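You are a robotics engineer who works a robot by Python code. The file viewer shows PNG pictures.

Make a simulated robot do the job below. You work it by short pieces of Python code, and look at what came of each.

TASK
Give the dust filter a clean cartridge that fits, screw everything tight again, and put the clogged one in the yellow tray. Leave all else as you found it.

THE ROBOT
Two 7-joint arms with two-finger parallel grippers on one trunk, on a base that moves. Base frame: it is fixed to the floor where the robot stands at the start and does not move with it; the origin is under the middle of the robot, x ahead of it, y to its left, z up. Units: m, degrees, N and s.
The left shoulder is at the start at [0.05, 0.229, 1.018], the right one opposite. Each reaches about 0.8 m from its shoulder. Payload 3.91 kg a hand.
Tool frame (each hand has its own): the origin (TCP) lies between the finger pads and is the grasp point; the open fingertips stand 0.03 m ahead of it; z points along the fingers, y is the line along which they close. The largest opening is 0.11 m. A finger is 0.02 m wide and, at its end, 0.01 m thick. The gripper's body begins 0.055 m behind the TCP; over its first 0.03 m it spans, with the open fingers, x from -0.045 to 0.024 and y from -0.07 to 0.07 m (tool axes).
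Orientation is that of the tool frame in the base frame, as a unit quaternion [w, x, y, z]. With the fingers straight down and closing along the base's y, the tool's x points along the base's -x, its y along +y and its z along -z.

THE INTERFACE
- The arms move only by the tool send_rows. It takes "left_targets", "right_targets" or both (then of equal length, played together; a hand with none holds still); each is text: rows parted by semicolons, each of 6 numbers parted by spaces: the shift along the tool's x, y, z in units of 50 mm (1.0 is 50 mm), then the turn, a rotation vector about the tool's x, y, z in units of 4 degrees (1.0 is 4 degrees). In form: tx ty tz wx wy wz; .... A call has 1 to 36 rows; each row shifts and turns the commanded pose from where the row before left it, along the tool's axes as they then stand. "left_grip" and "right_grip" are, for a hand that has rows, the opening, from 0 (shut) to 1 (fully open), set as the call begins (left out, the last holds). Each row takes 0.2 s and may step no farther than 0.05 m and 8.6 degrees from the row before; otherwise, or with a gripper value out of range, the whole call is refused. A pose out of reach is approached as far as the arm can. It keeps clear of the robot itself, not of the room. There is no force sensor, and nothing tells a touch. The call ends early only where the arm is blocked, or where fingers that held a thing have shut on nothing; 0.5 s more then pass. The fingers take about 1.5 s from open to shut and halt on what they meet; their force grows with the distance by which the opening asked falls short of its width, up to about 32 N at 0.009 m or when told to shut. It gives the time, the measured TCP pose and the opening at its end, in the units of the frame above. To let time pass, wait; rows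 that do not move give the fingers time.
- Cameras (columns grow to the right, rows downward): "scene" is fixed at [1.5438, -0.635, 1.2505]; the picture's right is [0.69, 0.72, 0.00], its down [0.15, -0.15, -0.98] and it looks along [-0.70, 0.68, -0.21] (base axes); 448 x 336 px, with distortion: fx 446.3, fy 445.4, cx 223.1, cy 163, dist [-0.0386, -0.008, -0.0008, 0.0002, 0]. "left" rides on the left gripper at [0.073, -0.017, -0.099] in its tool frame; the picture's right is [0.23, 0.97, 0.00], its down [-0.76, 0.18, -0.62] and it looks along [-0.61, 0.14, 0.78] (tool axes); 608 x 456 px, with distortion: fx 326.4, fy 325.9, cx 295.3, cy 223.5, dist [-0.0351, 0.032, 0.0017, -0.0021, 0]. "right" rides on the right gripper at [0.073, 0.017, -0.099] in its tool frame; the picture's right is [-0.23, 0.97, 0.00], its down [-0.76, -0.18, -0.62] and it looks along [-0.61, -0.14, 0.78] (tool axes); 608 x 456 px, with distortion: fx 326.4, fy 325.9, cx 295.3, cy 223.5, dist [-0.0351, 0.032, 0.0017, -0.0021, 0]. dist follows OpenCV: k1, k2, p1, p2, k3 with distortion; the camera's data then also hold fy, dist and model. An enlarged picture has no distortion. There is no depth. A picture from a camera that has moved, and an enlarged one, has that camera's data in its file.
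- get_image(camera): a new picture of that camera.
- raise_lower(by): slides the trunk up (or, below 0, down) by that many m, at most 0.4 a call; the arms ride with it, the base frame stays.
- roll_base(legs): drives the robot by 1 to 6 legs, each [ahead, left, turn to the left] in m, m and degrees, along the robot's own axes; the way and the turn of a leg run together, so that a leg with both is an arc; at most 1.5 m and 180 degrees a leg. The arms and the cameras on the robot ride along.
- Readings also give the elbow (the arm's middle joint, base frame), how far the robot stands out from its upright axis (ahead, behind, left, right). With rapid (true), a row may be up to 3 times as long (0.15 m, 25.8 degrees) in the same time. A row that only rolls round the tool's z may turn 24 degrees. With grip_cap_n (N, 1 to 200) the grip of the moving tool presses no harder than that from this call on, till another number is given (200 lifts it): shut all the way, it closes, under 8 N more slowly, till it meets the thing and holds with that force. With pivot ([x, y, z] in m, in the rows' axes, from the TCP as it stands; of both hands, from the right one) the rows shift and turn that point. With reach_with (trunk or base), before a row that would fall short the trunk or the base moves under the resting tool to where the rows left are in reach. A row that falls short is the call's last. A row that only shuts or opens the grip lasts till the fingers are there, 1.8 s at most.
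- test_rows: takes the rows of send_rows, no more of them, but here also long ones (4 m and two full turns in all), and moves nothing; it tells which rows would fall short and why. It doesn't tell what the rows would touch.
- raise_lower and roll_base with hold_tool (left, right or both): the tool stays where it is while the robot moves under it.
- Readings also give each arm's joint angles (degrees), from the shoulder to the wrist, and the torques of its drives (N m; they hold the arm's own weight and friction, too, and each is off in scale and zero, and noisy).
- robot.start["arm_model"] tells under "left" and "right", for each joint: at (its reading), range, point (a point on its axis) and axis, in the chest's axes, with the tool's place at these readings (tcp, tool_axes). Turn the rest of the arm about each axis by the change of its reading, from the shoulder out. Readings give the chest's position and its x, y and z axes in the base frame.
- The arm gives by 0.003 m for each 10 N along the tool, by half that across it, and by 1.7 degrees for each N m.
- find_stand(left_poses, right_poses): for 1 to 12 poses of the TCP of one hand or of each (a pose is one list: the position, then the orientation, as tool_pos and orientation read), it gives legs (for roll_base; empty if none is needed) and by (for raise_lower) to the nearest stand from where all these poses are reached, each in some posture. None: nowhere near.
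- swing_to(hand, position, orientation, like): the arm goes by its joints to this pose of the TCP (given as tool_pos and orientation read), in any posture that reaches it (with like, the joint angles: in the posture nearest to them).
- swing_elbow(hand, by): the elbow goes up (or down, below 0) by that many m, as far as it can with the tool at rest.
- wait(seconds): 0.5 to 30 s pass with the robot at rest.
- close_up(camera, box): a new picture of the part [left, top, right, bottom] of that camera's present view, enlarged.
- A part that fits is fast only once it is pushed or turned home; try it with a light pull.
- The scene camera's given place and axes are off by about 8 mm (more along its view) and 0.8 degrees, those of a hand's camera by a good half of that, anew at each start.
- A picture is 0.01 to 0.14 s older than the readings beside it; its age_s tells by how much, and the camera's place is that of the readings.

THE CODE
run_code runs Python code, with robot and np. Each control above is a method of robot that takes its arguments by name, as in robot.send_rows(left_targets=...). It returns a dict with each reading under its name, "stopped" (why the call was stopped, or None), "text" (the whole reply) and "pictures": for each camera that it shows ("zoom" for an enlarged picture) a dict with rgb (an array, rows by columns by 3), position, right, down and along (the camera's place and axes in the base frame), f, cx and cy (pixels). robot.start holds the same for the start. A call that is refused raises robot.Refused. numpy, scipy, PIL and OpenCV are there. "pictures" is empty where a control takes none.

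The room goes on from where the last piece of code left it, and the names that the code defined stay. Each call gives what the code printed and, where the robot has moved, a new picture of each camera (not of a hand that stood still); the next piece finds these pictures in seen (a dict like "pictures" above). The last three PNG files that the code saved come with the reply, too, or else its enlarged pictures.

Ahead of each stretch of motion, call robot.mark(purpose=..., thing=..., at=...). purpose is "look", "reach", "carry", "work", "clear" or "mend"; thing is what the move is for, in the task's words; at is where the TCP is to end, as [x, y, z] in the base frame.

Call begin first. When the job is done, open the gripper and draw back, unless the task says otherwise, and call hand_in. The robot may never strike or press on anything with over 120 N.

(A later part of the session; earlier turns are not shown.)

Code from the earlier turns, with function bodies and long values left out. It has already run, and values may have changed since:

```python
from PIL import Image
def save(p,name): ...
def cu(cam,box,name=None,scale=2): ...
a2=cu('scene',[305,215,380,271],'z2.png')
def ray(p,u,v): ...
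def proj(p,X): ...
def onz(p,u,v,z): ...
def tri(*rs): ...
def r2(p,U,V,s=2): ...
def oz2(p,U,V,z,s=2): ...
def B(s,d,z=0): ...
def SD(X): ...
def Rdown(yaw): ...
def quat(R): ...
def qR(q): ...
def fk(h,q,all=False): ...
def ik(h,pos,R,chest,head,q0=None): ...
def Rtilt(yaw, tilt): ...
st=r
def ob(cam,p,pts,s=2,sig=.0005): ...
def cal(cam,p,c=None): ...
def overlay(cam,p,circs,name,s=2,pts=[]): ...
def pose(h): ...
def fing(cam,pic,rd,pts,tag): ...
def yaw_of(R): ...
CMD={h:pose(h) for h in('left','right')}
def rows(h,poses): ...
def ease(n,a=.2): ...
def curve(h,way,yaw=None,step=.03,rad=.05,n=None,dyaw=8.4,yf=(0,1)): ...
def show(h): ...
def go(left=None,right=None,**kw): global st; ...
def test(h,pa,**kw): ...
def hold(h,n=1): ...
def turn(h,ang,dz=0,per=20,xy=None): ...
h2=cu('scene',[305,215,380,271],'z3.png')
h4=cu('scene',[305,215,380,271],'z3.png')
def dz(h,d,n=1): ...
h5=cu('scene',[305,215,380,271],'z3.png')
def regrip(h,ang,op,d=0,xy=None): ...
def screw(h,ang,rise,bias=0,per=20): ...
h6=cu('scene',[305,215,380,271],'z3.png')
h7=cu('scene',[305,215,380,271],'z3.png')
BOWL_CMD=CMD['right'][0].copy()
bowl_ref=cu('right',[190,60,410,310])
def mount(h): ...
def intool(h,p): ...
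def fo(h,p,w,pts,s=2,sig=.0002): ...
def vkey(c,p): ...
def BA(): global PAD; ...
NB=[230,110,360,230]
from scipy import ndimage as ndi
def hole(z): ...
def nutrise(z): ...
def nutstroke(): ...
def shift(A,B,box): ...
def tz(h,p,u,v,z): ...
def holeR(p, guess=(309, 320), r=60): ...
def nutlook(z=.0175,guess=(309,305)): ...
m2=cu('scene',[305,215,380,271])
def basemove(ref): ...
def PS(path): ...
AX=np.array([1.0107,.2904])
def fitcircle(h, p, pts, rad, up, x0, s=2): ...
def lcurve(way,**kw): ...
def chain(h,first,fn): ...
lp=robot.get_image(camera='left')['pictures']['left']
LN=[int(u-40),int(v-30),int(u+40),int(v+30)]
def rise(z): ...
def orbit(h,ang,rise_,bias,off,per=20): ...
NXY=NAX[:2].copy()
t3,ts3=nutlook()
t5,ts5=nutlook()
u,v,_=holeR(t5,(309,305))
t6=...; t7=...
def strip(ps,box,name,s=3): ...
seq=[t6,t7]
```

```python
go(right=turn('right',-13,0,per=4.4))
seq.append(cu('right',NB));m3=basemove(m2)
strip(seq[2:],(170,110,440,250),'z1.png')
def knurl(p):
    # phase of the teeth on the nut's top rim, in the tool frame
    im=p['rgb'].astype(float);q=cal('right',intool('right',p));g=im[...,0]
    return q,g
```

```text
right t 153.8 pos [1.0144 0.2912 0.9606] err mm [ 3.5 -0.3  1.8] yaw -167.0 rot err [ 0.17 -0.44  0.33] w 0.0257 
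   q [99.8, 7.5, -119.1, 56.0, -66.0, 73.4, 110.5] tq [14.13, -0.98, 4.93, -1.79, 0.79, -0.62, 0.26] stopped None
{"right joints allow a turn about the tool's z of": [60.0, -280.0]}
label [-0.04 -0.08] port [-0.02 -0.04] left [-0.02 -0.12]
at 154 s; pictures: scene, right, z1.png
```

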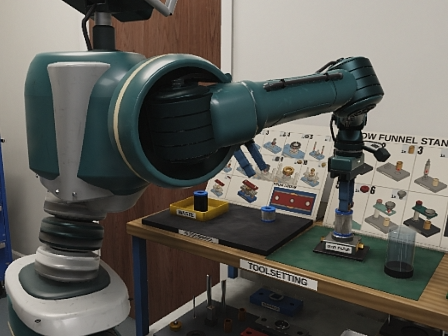

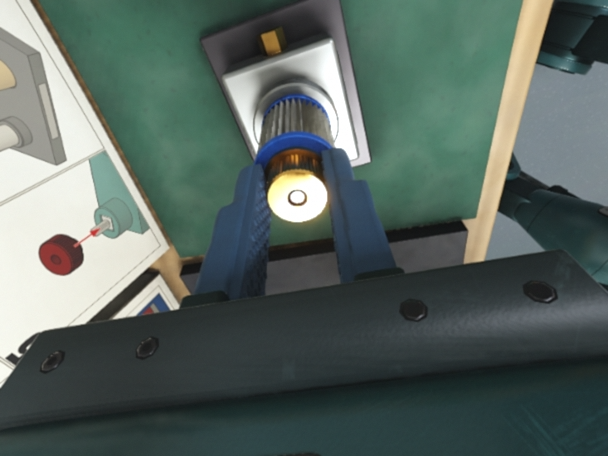

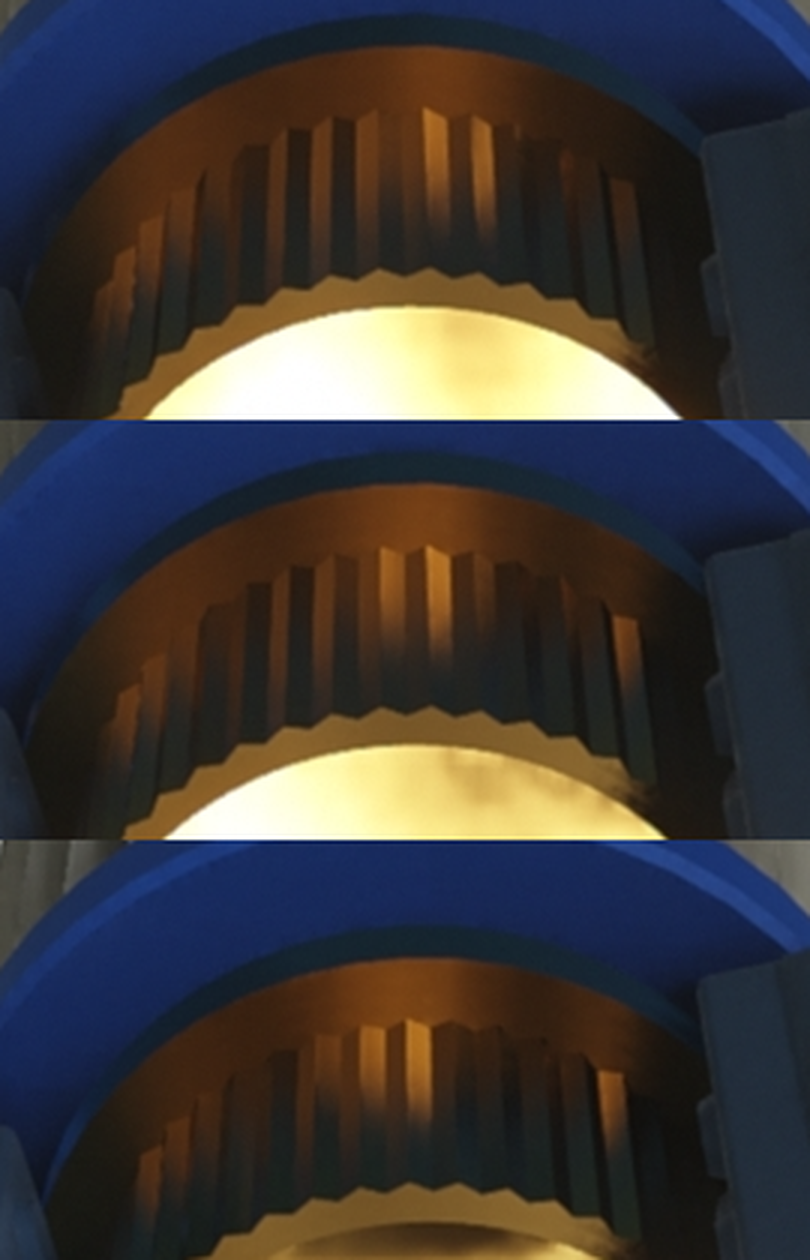

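```python
p=np.r_[CMD['right'][0][:2],.9619]
go(right=[(p,-167)]*3+[(p,-175)]*2,right_grip=.34)
u0=cu('right',NB)
go(right=hold('right'),right_grip=0)
u1=cu('right',NB);ul1=cu('left',LN)
go(right=[(p+[0,0,-.002],-176.5),(p+[0,0,-.002],-178),(p+[0,0,-.002],-179.5)])
u2=cu('right',NB);ul2=cu('left',LN);m3=basemove(m2)
strip([u0,u1,u2],(170,110,440,250),'z1.png')
strip([ul1,ul2],(180,60,480,280),'z2.png')
```

```text
right t 155.1 pos [1.0114 0.2898 0.9605] err mm [ 0.5 -1.7 -1.4] yaw -175 rot err [ 0.24 -0.22  0.16] w 0.0375 
   q [100.1, 7.3, -119.7, 56.3, -65.3, 72.9, 118.8] tq [17.26, 1.52, 4.84, -3.48, 0.05, -0.05, 0.16] stopped None
{"right joints allow a turn about the tool's z of": [60.0, -290.0]}
right t 156.1 pos [1.0119 0.2906 0.9612] err mm [ 1.  -0.9 -0.7] yaw -175 rot err [ 0.12 -0.22  0.04] w 0.0246 
   q [100.1, 7.3, -119.6, 56.2, -65.2, 73.1, 118.9] tq [16.68, 1.03, 4.59, -3.55, -0.12, -0.37, 0.15] stopped None
{"right joints allow a turn about the tool's z of": [60.0, -290.0]}
right t 157.0 pos [1.0118 0.2906 0.9612] err mm [ 0.9 -0.9  1.3] yaw -179.5 rot err [ 0.23 -0.34  1.1 ] w 0.0245 
   q [100.2, 7.2, -119.9, 56.2, -65.1, 72.9, 122.3] tq [15.02, 0.79, 3.66, -3.4, 0.28, -0.08, 0.55] stopped None
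{"right joints allow a turn about the tool's z of": [50.0, -290.0]}
label [ 0.14 -0.18] port [ 0.08 -0.14] left [ 0.2  -0.13]
at 157 s; pictures: scene, right, z1.png, z2.png
```

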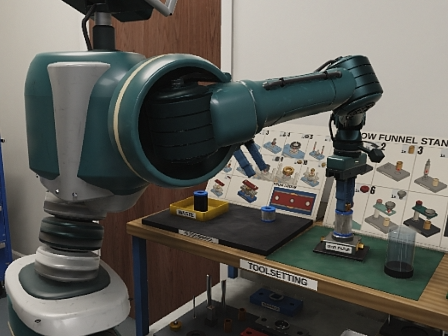

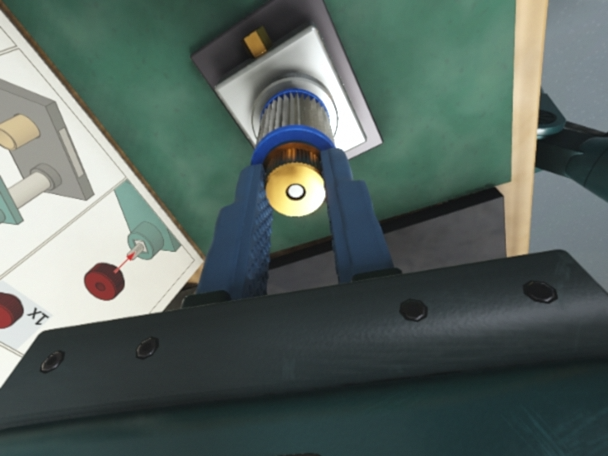

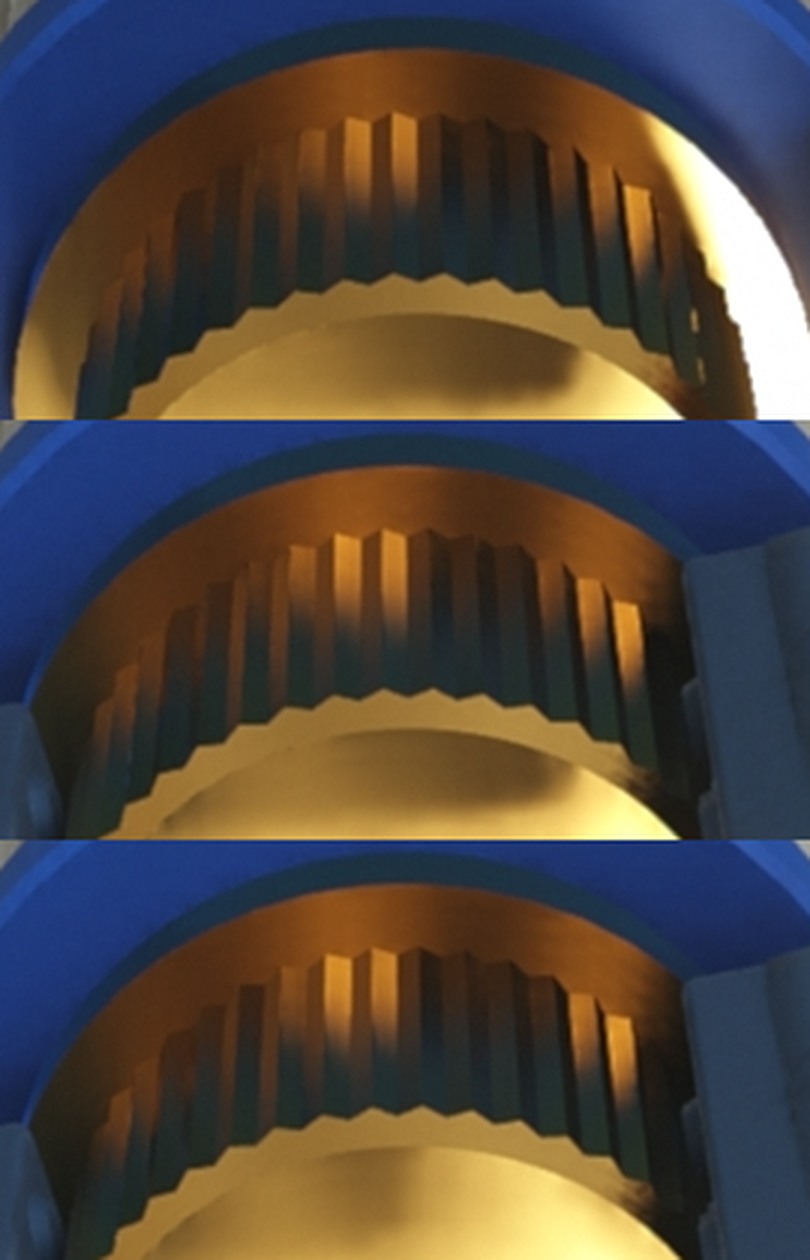

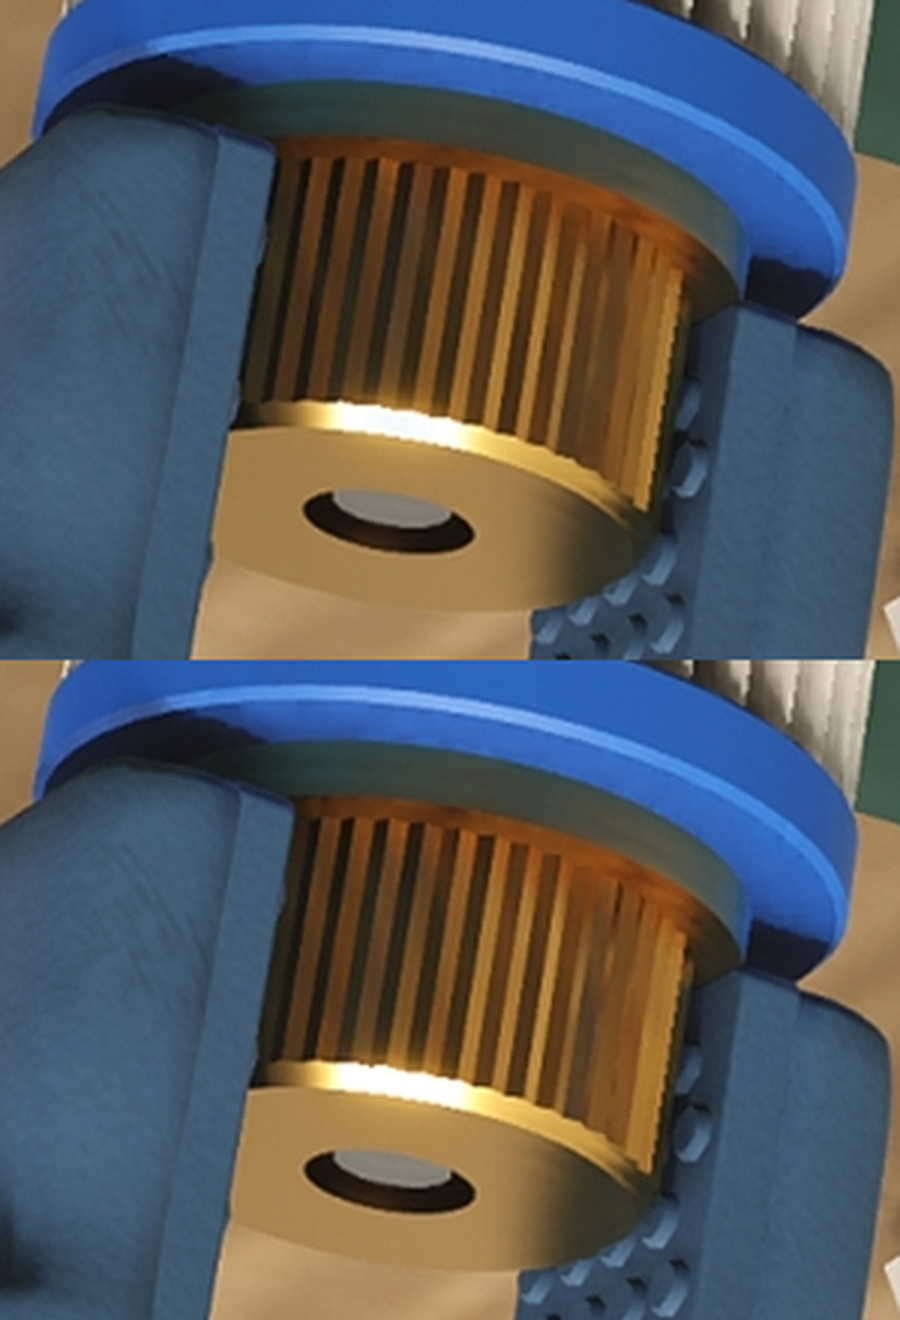

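```python
go(right=[(p+[0,0,-.003],-180.7),(p+[0,0,-.003],-182)])
ul3=cu('left',LN);m3=basemove(m2)
strip([ul2,ul3],(180,60,480,280),'z2.png')
print(shift(ul1,ul2,(290,125,350,185)),shift(ul2,ul3,(290,125,350,185)),shift(ul2,ul3,(275,215,345,250)))
```

```text
right t 157.7 pos [1.0116 0.2906 0.9612] err mm [ 0.7 -0.9  2.3] yaw -182 rot err [ 0.34 -0.35  0.85] w 0.0246 
   q [100.7, 6.7, -121.5, 56.2, -63.7, 72.1, 124.8] tq [13.85, 0.52, 3.88, -3.88, 0.35, -0.29, 0.65] stopped None
{"right joints allow a turn about the tool's z of": [50.0, -300.0]}
label [ 0.13 -0.16] port [ 0.08 -0.13] left [ 0.24 -0.14]
Traceback (most recent call last):
  File "code63", line 5, in <module>
    print(shift(ul1,ul2,(290,125,350,185)),shift(ul2,ul3,(290,125,350,185)),shift(ul2,ul3,(275,215,345,250)))
          ~~~~~^^^^^^^^^^^^^^^^^^^^^^^^^^^
  File "code37", line 5, in shift
    W=np.eye(2,3,dtype=np.float32);cc,W=cv2.findTransformECC(a,b,W,cv2.MOTION_TRANSLATION,(3,100,1e-6),None,3);return W[:,2].round(2)
                                        ~~~~~~~~~~~~~~~~~~~~^^^^^^^^^^^^^^^^^^^^^^^^^^^^^^^^^^^^^^^^^^^^^^^^^^
cv2.error: OpenCV(4.12.0) /io/opencv/modules/video/src/ecc.cpp:589: error: (-7:Iterations do not converge) The algorithm stopped before its convergence. The correlation is going to be minimized. Images may be uncorrelated or non-overlapped in function 'findTransformECC'
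at 158 s; pictures: scene, z2.png
```

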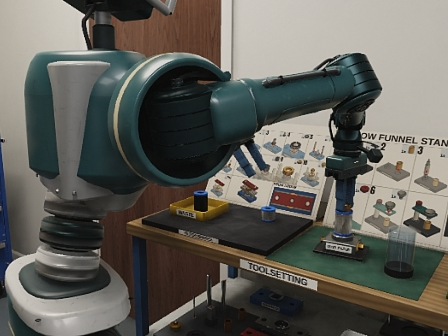

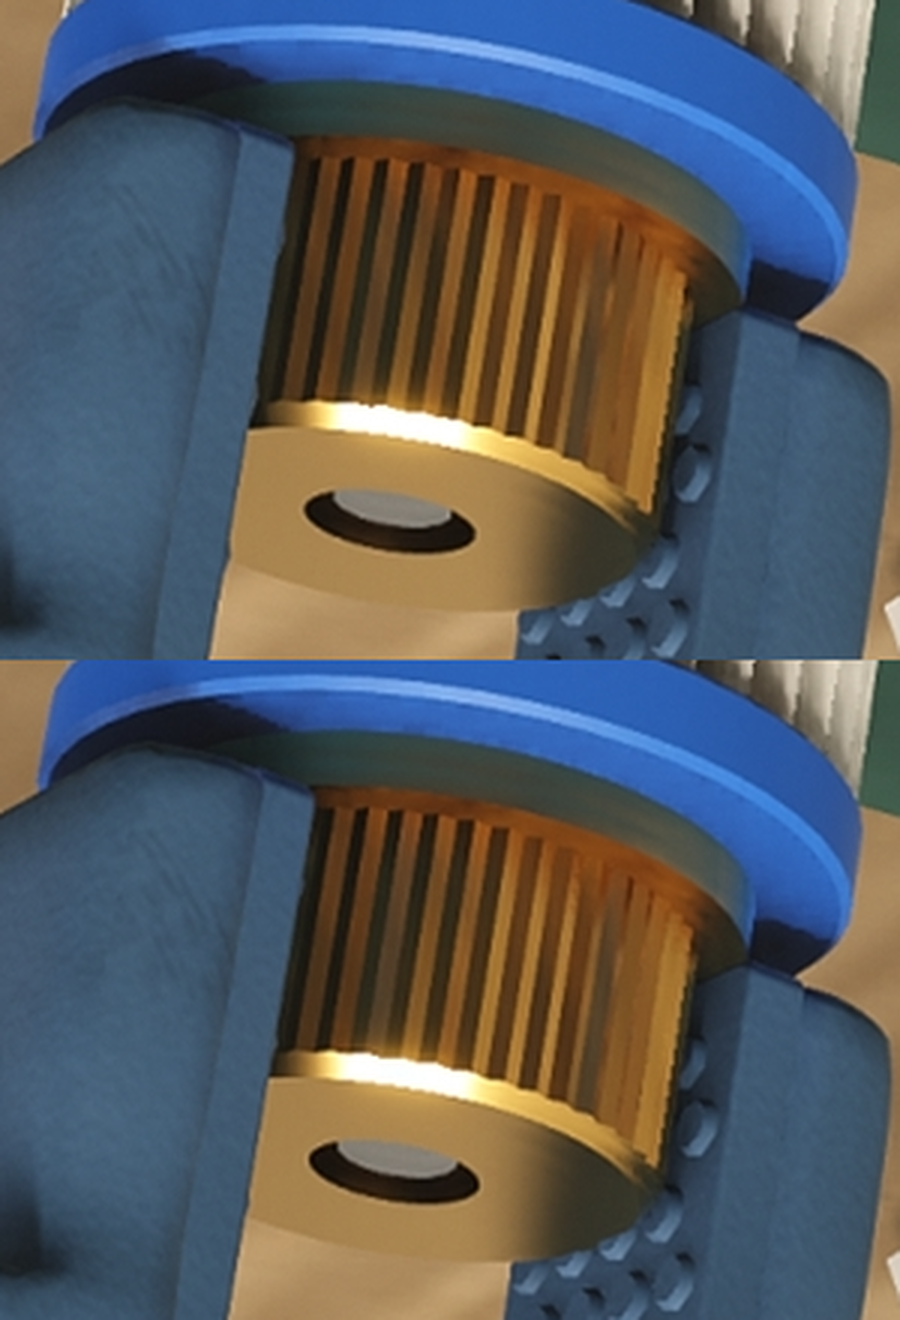

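```python
BP=BOWL_CMD+[0,0,.0005]
robot.mark(purpose='clear',thing='cartridge nut',at=p.tolist())
go(right=[(p,-181.3)]*3,right_grip=.72)
robot.mark(purpose='reach',thing='dust filter bowl',at=BP.tolist())
pa=curve('right',[[p[0],p[1],1.0],[BP[0],BP[1],1.0],BP],yaw=-55,rad=.04,step=.025);pa+=[pa[-1]]
if st['right_width']>.04:go(right=pa)
v1=cu('right',[190,60,410,310],'z1.png');v2=cu('scene',[308,198,382,254],'z2.png')
im=Image.fromarray(bowl_ref['rgb'].astype(np.uint8));im.resize((im.width*2,im.height*2),Image.LANCZOS).save('z3.png')
```

```text
right t 158.7 pos [1.0116 0.2905 0.9614] err mm [ 0.7 -1.  -0.5] yaw -181.3 rot err [-0.   -0.23  0.27] w 0.0789 
   q [100.7, 6.8, -121.3, 56.0, -63.5, 72.5, 124.4] tq [16.7, 1.42, 4.63, -3.58, 0.08, 0.01, 0.2] stopped None
{"right joints allow a turn about the tool's z of": [50.0, -300.0]}
right t 162.6 pos [1.1668 0.2739 0.8964] err mm [ 2.3 -0.3  0.4] yaw -55.0 rot err [ 0.05 -0.15  0.23] w 0.0789 
   q [91.1, 26.6, -114.5, 59.9, -76.9, 69.9, -13.2] tq [16.99, 0.97, 5.16, -2.49, 0.12, 0.01, 0.2] stopped None
{"right joints allow a turn about the tool's z of": [190.0, -160.0]}
at 163 s; pictures: scene, right, z1.png, z2.png, z3.png
```

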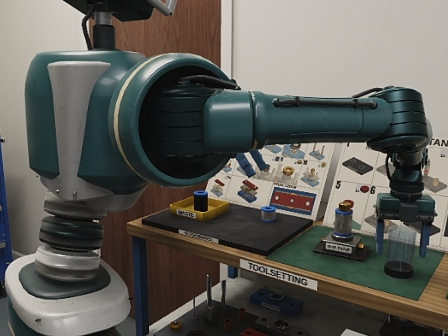

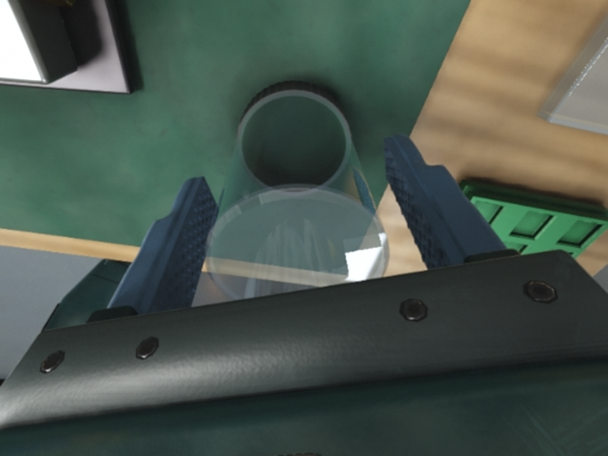

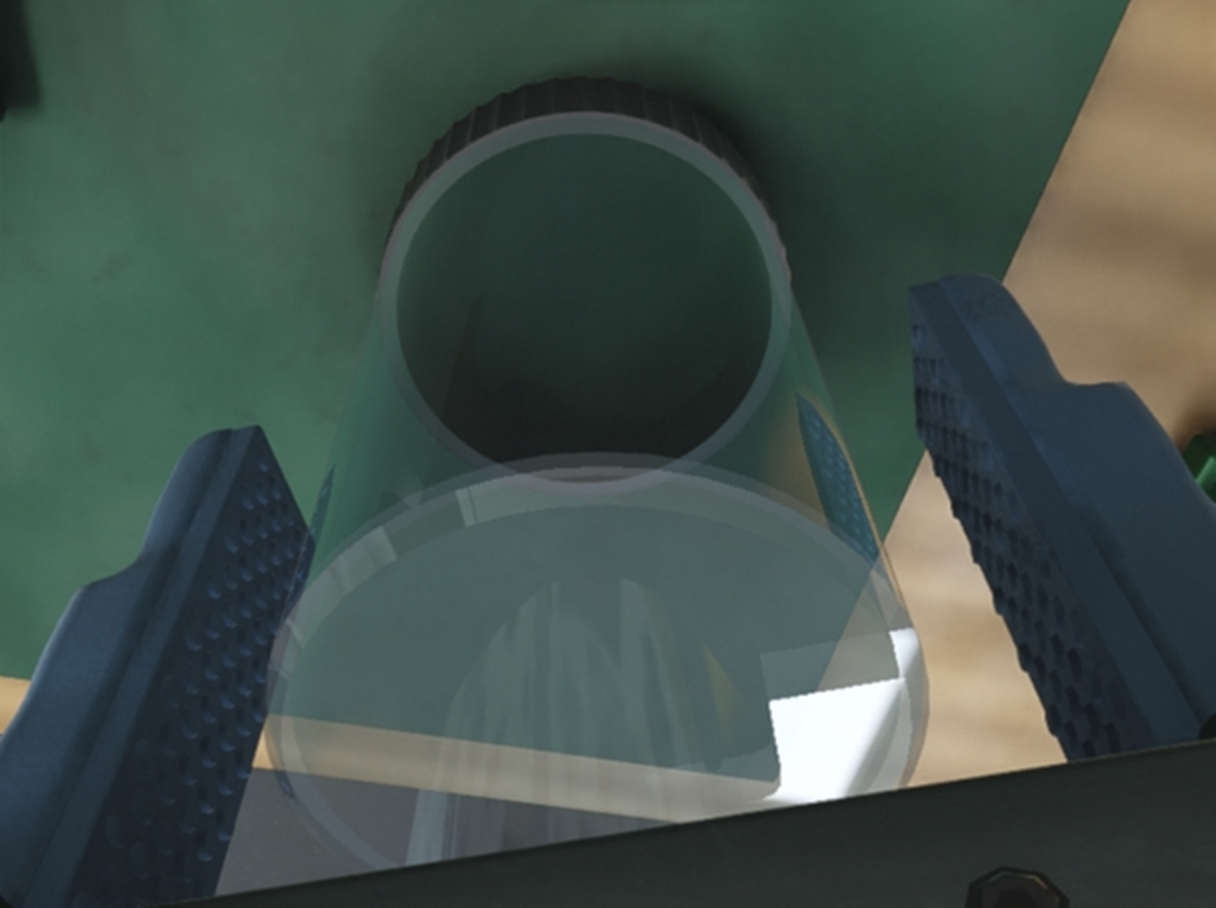

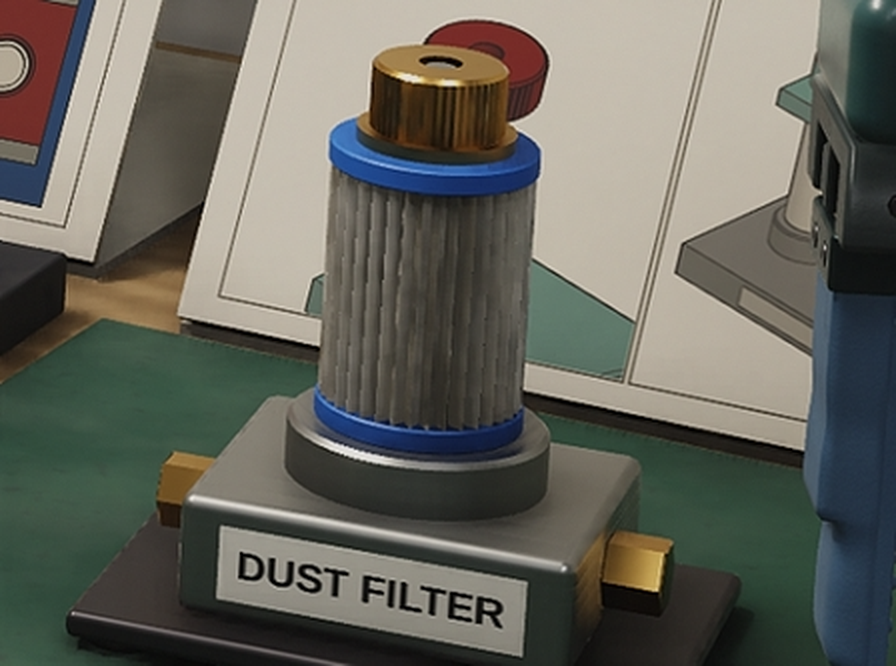

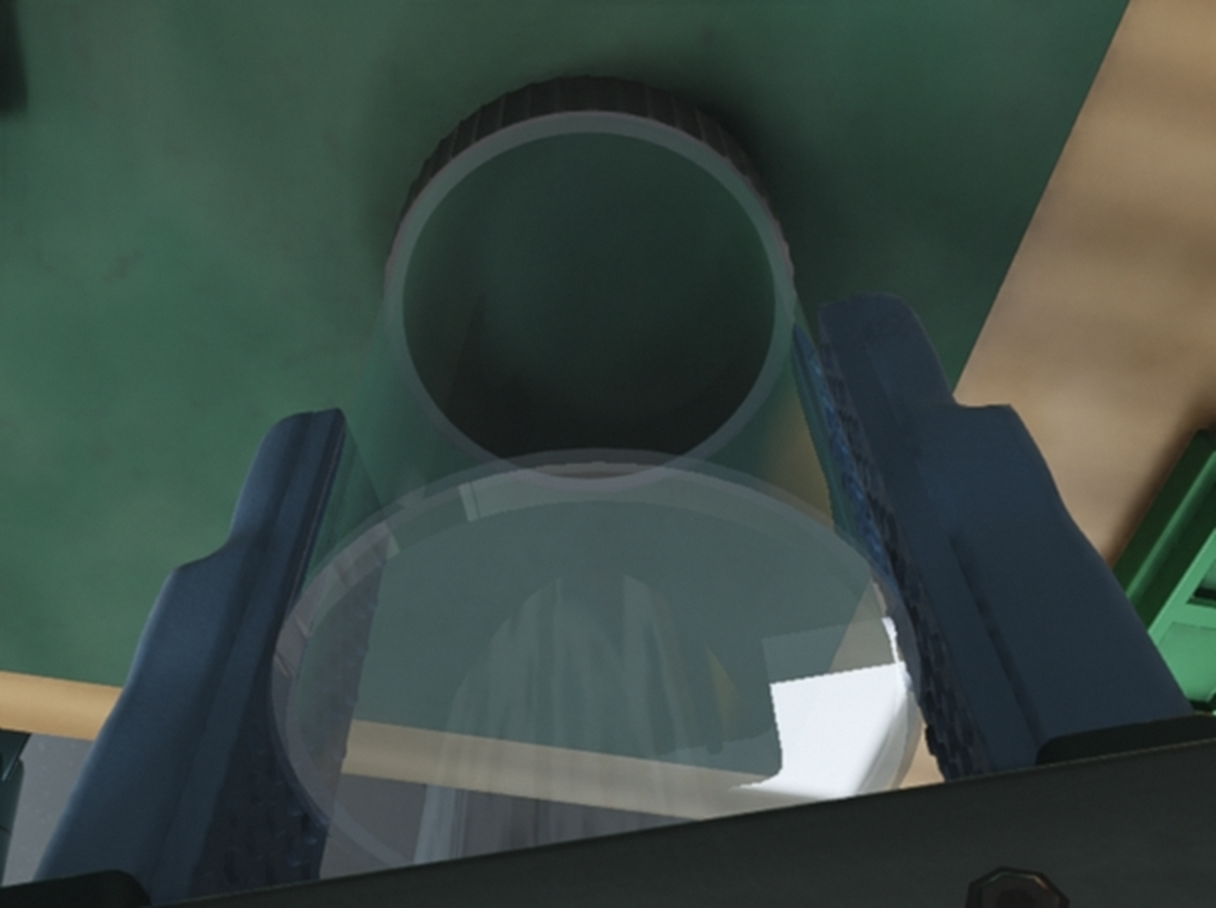

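```python
go(right=hold('right'),right_grip=0)
BX=np.array([1.0108,.2915])
robot.mark(purpose='carry',thing='dust filter bowl',at=[BX[0],BX[1],.935])
if .055<st['right_width']<.059:
    pa=curve('right',[[BP[0],BP[1],1.068],[BX[0],BX[1],1.068],[BX[0],BX[1],1.015]],yaw=103,rad=.035,step=.025)
    pa+=[(np.r_[BX,z],103) for z in(1.008,1.0,.99,.978,.966,.957,.951,.948,.947,.947)]
    print(len(pa));go(right=pa)
w1=cu('scene',[315,210,369,250],'z1.png',3)
u,v=proj(cal('left',lp),np.r_[AX,.87])[0];LW=[int(u-40),int(v-30),int(u+40),int(v+30)]
w2=cu('left',LW,'z2.png');w3=cu('right',[190,60,410,310],'z3.png')
```

```text
right t 163.7 pos [1.1669 0.2739 0.8966] err mm [ 2.4 -0.3  0.6] yaw -55.0 rot err [ 0.1  -0.05  0.23] w 0.0576 
   q [91.1, 26.7, -114.4, 59.9, -76.8, 70.0, -13.3] tq [16.41, 0.61, 5.1, -2.91, 0.1, 0.02, 0.15] stopped None
{"right joints allow a turn about the tool's z of": [190.0, -160.0]}
32
right t 170.2 pos [1.0119 0.2913 0.9459] err mm [ 1.1 -0.2 -1.1] yaw 103 rot err [ 0.18 -0.14  0.24] w 0.0576 
   q [91.1, 9.9, -103.6, 55.6, -81.7, 79.4, -157.1] tq [16.89, 0.18, 5.52, -2.48, 0.11, -0.03, 0.14] stopped None
{"right joints allow a turn about the tool's z of": [330.0, -10.0]}
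at 170 s; pictures: scene, right, z1.png, z2.png, z3.png
```

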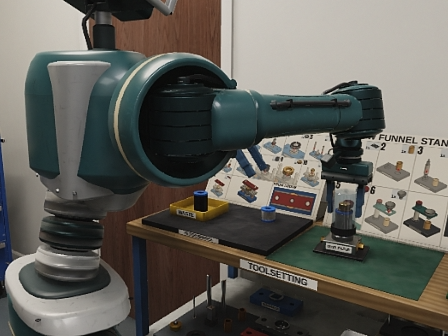

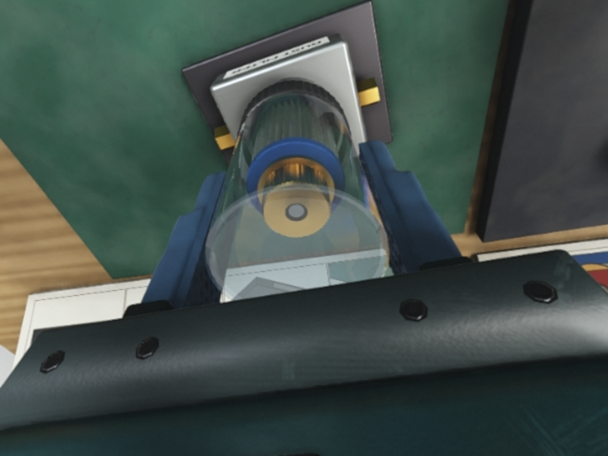

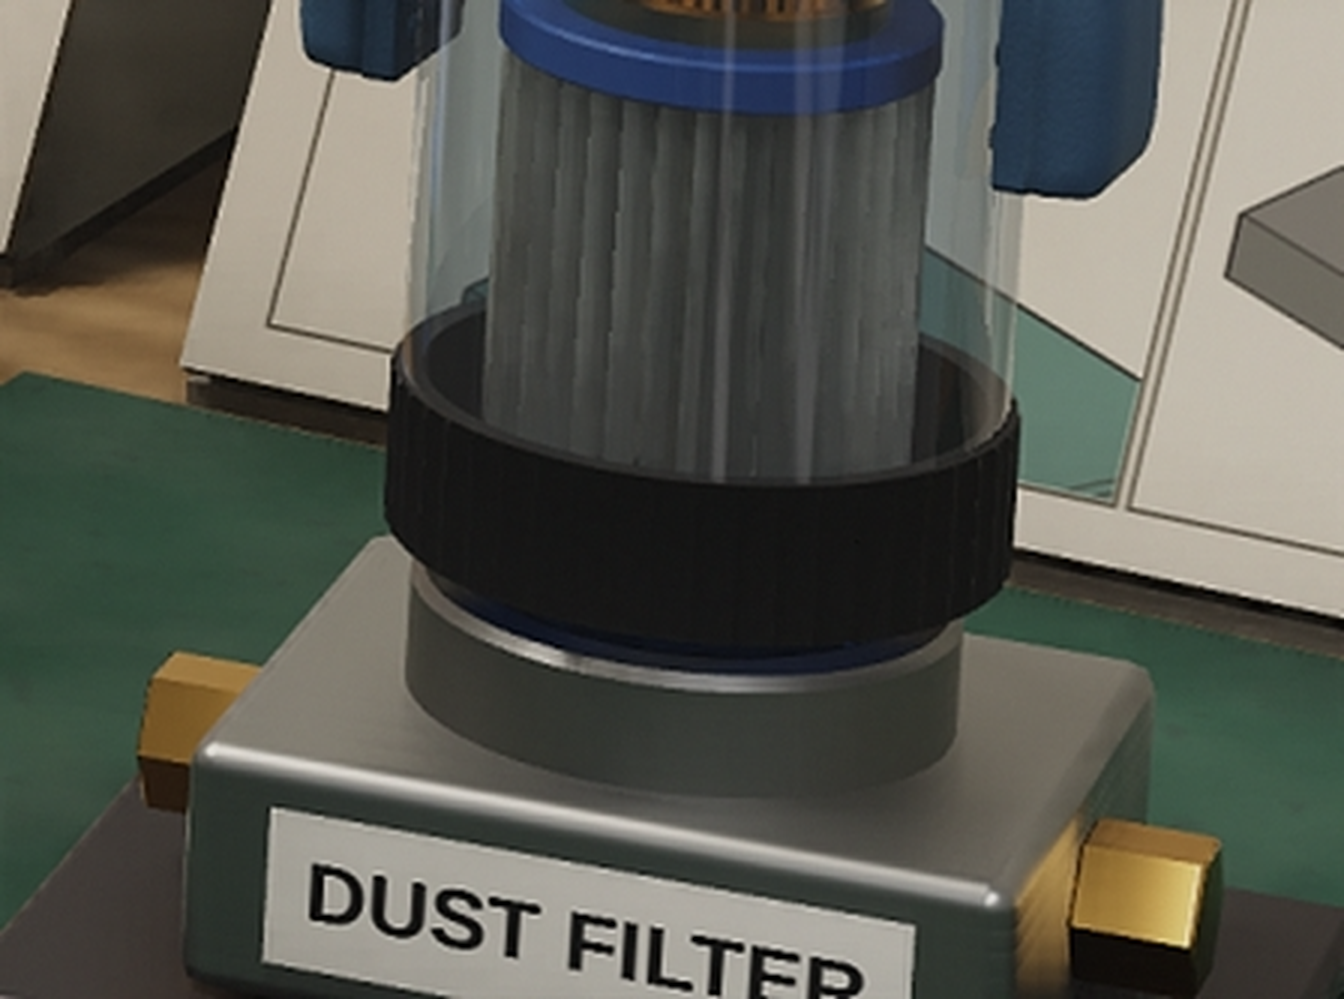

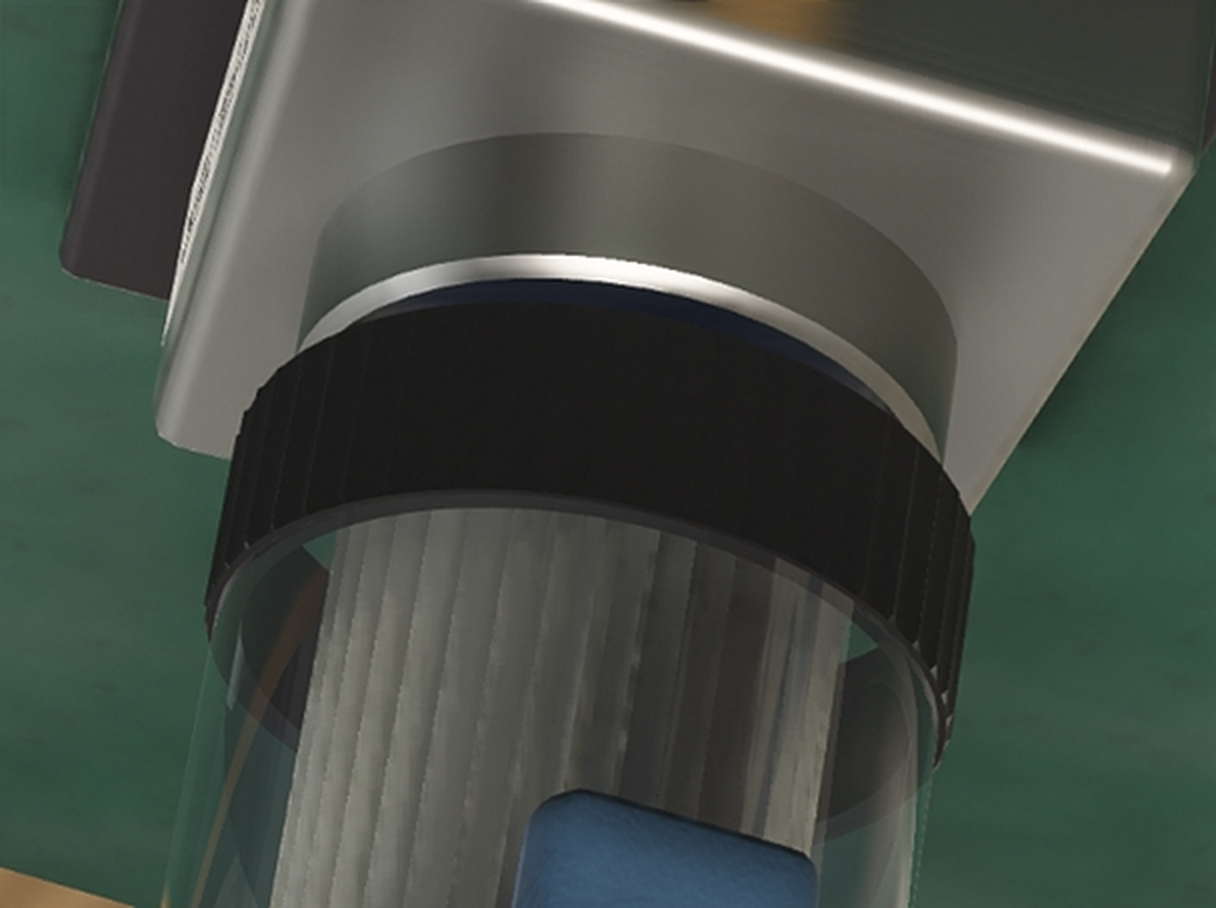

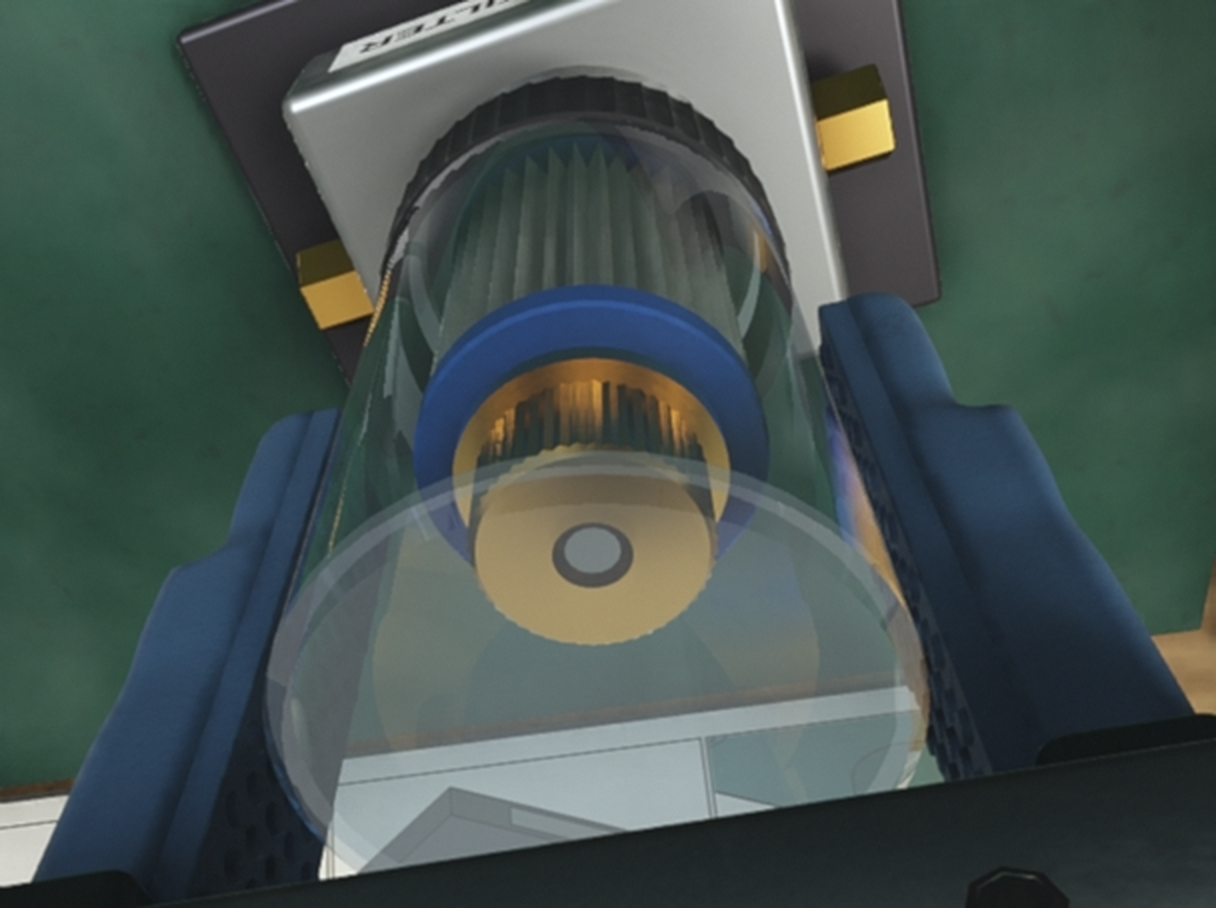

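```python
print(tz('right',w3,296,277.3,.0025))
BX2=BX+[-.0005,0]
go(right=[(np.r_[BX2,z],103) for z in(.946,.944,.9415,.939,.9365,.935)])
w4=cu('scene',[315,210,369,250],'z1.png',3);w5=cu('left',LW,'z2.png');w6=cu('right',[190,60,410,310]);m3=basemove(m2)
im=Image.fromarray(m3['rgb'].astype(np.uint8));im.resize((im.width*2,im.height*2),Image.LANCZOS).save('z3.png')
```

```text
[0.2655 0.116  2.5   ]
right t 171.7 pos [1.0122 0.2911 0.9346] err mm [ 1.9 -0.4 -0.4] yaw 103 rot err [0.05 0.25 0.24] w 0.0576 
   q [89.8, 9.7, -103.8, 54.9, -82.0, 78.5, -157.5] tq [16.28, 0.13, 5.31, -1.6, 0.28, -0.25, 0.21] stopped None
{"right joints allow a turn about the tool's z of": [330.0, -10.0]}
label [ 0.13 -0.13] port [ 0.07 -0.19] left [ 0.21 -0.16]
at 172 s; pictures: scene, right, z1.png, z2.png, z3.png
```

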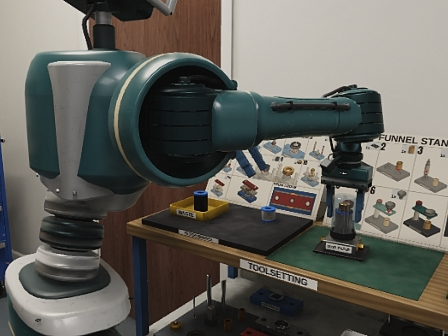

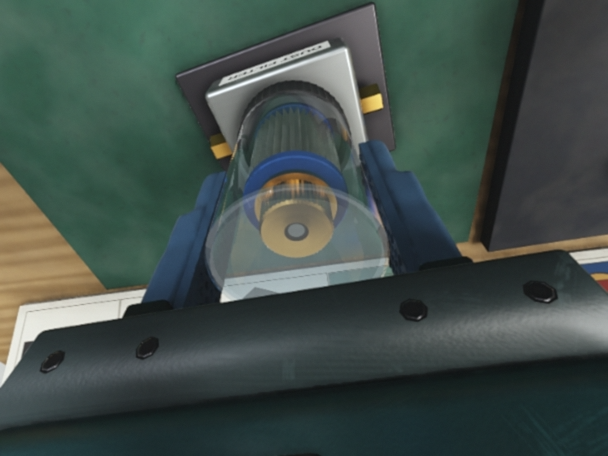

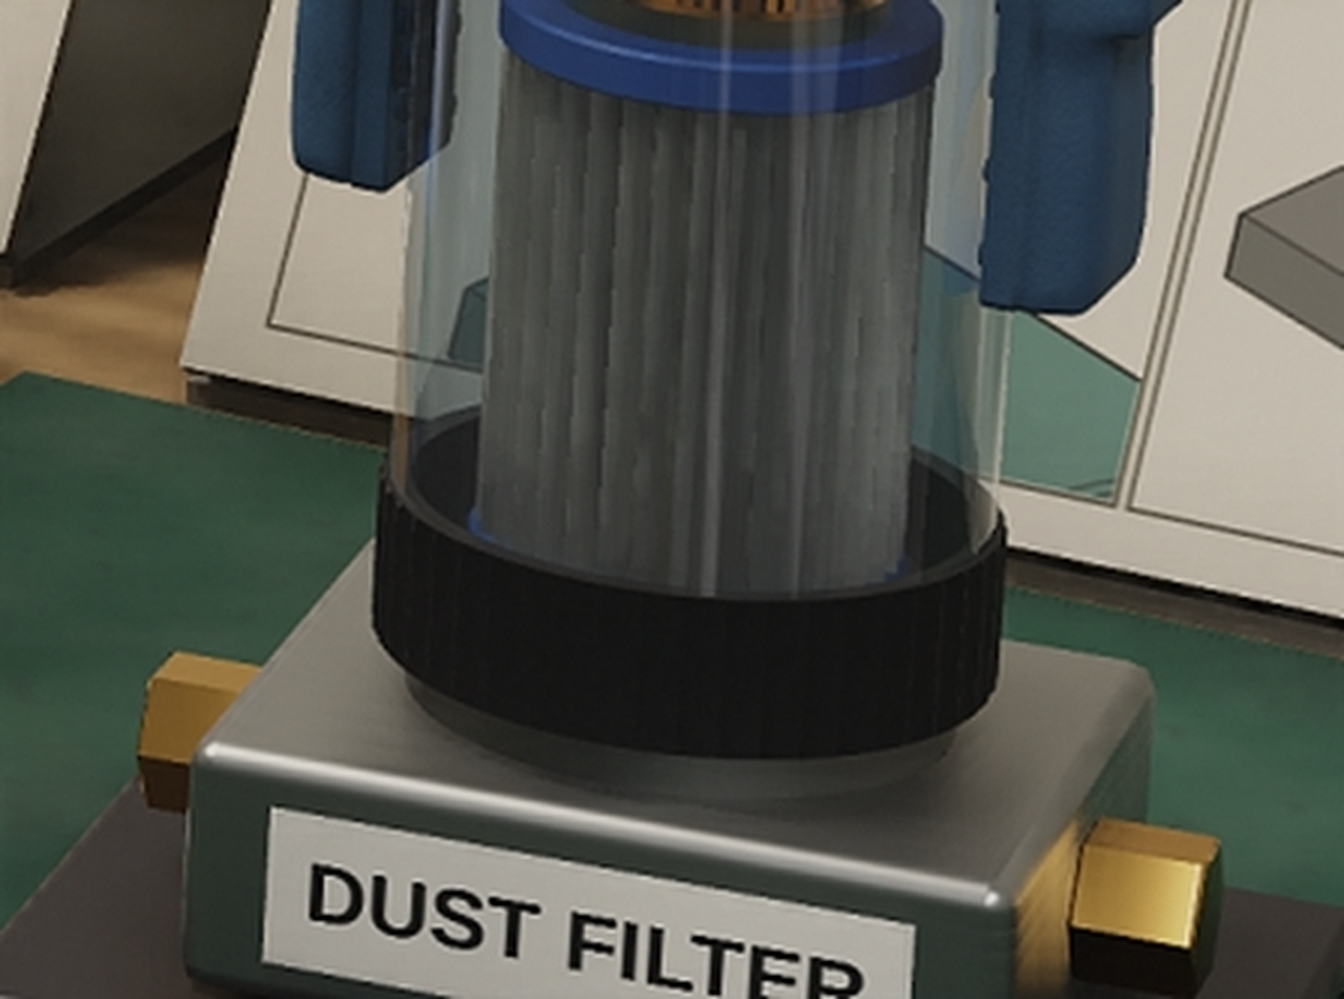

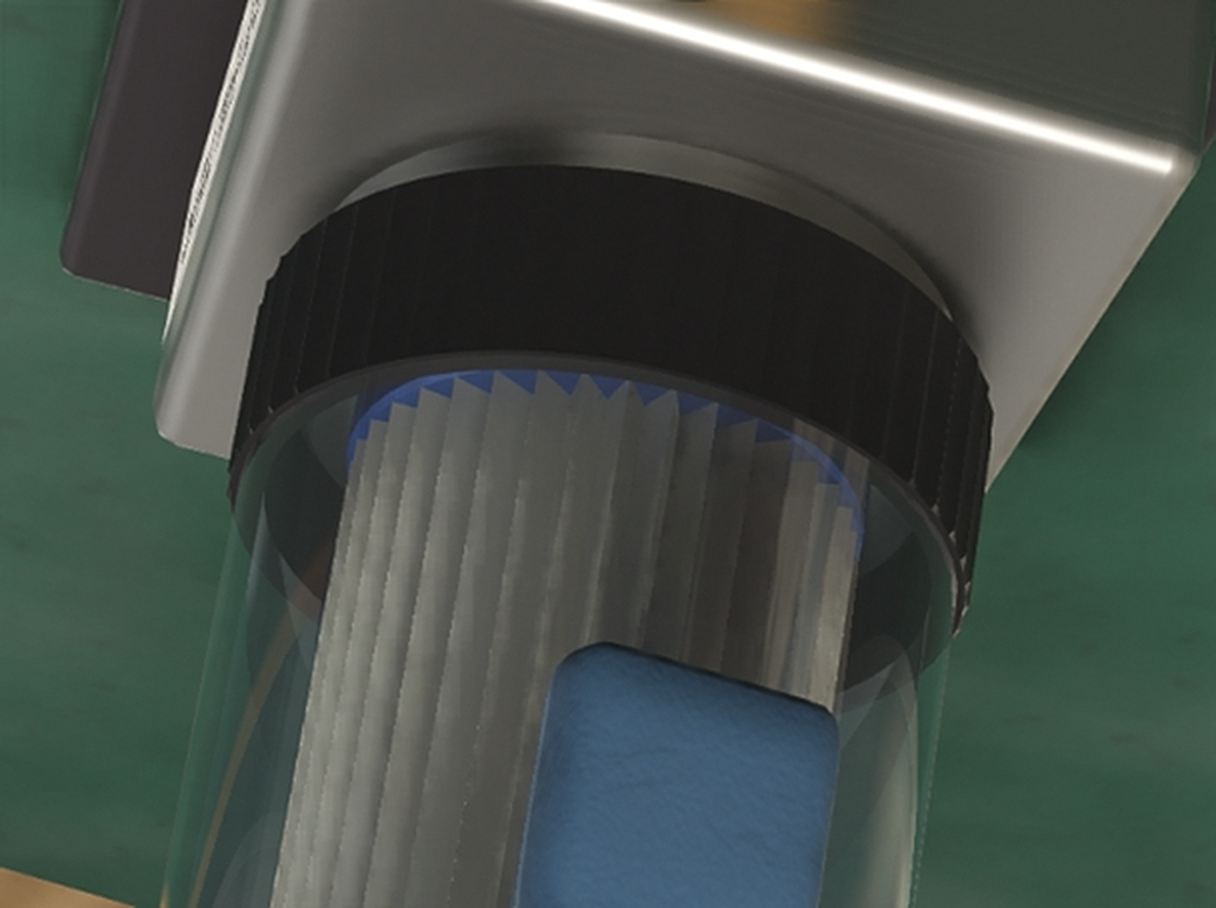

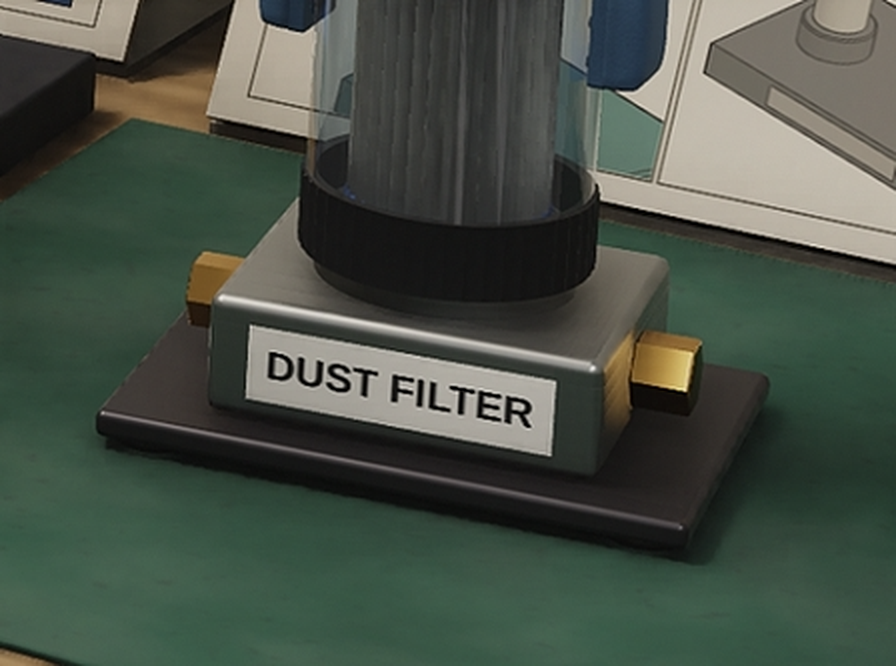

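```python
def collar(z):
    g=z['rgb'].astype(float).mean(2)[95:135,238:250].mean(1);d=-np.gradient(ndi.gaussian_filter1d(g,.7))
    dark=np.median(g[-8:]);k=max(i for i in range(len(g)) if g[i]>dark+10)
    return round(95+k+(g[k]-dark-10)/(g[k]-g[k+1]),2)
print([collar(z) for z in(a2,h2,h4,h5,h6,h7,m3)])
robot.mark(purpose='work',thing='dust filter bowl',at=[BX2[0],BX2[1],.929])
go(right=screw('right',-315,-.0025,-.0018))
m4=basemove(m2);print(collar(m4));w7=cu('right',[190,60,410,310],'z2.png');w8=cu('scene',[315,210,369,250],'z1.png',3)
```

```text
[np.float64(121.66), np.float64(121.12), np.float64(117.21), np.float64(117.15), np.float64(112.62), np.float64(107.48), np.float64(112.93)]
right t 175.7 pos [1.0116 0.2911 0.9323] err mm [ 1.3 -0.4  1.6] yaw -212.0 rot err [ 0.    0.   -0.16] w 0.0576 
   q [97.0, 6.5, -120.6, 54.6, -65.8, 70.7, 155.4] tq [14.24, -0.05, 3.58, -2.69, 0.09, -0.12, 0.18] stopped None
{"right joints allow a turn about the tool's z of": [20.0, -330.0]}
label [ 0.12 -0.09] port [ 0.07 -0.13] left [ 0.19 -0.14]
116.97
at 176 s; pictures: scene, right, z2.png, z1.png
```

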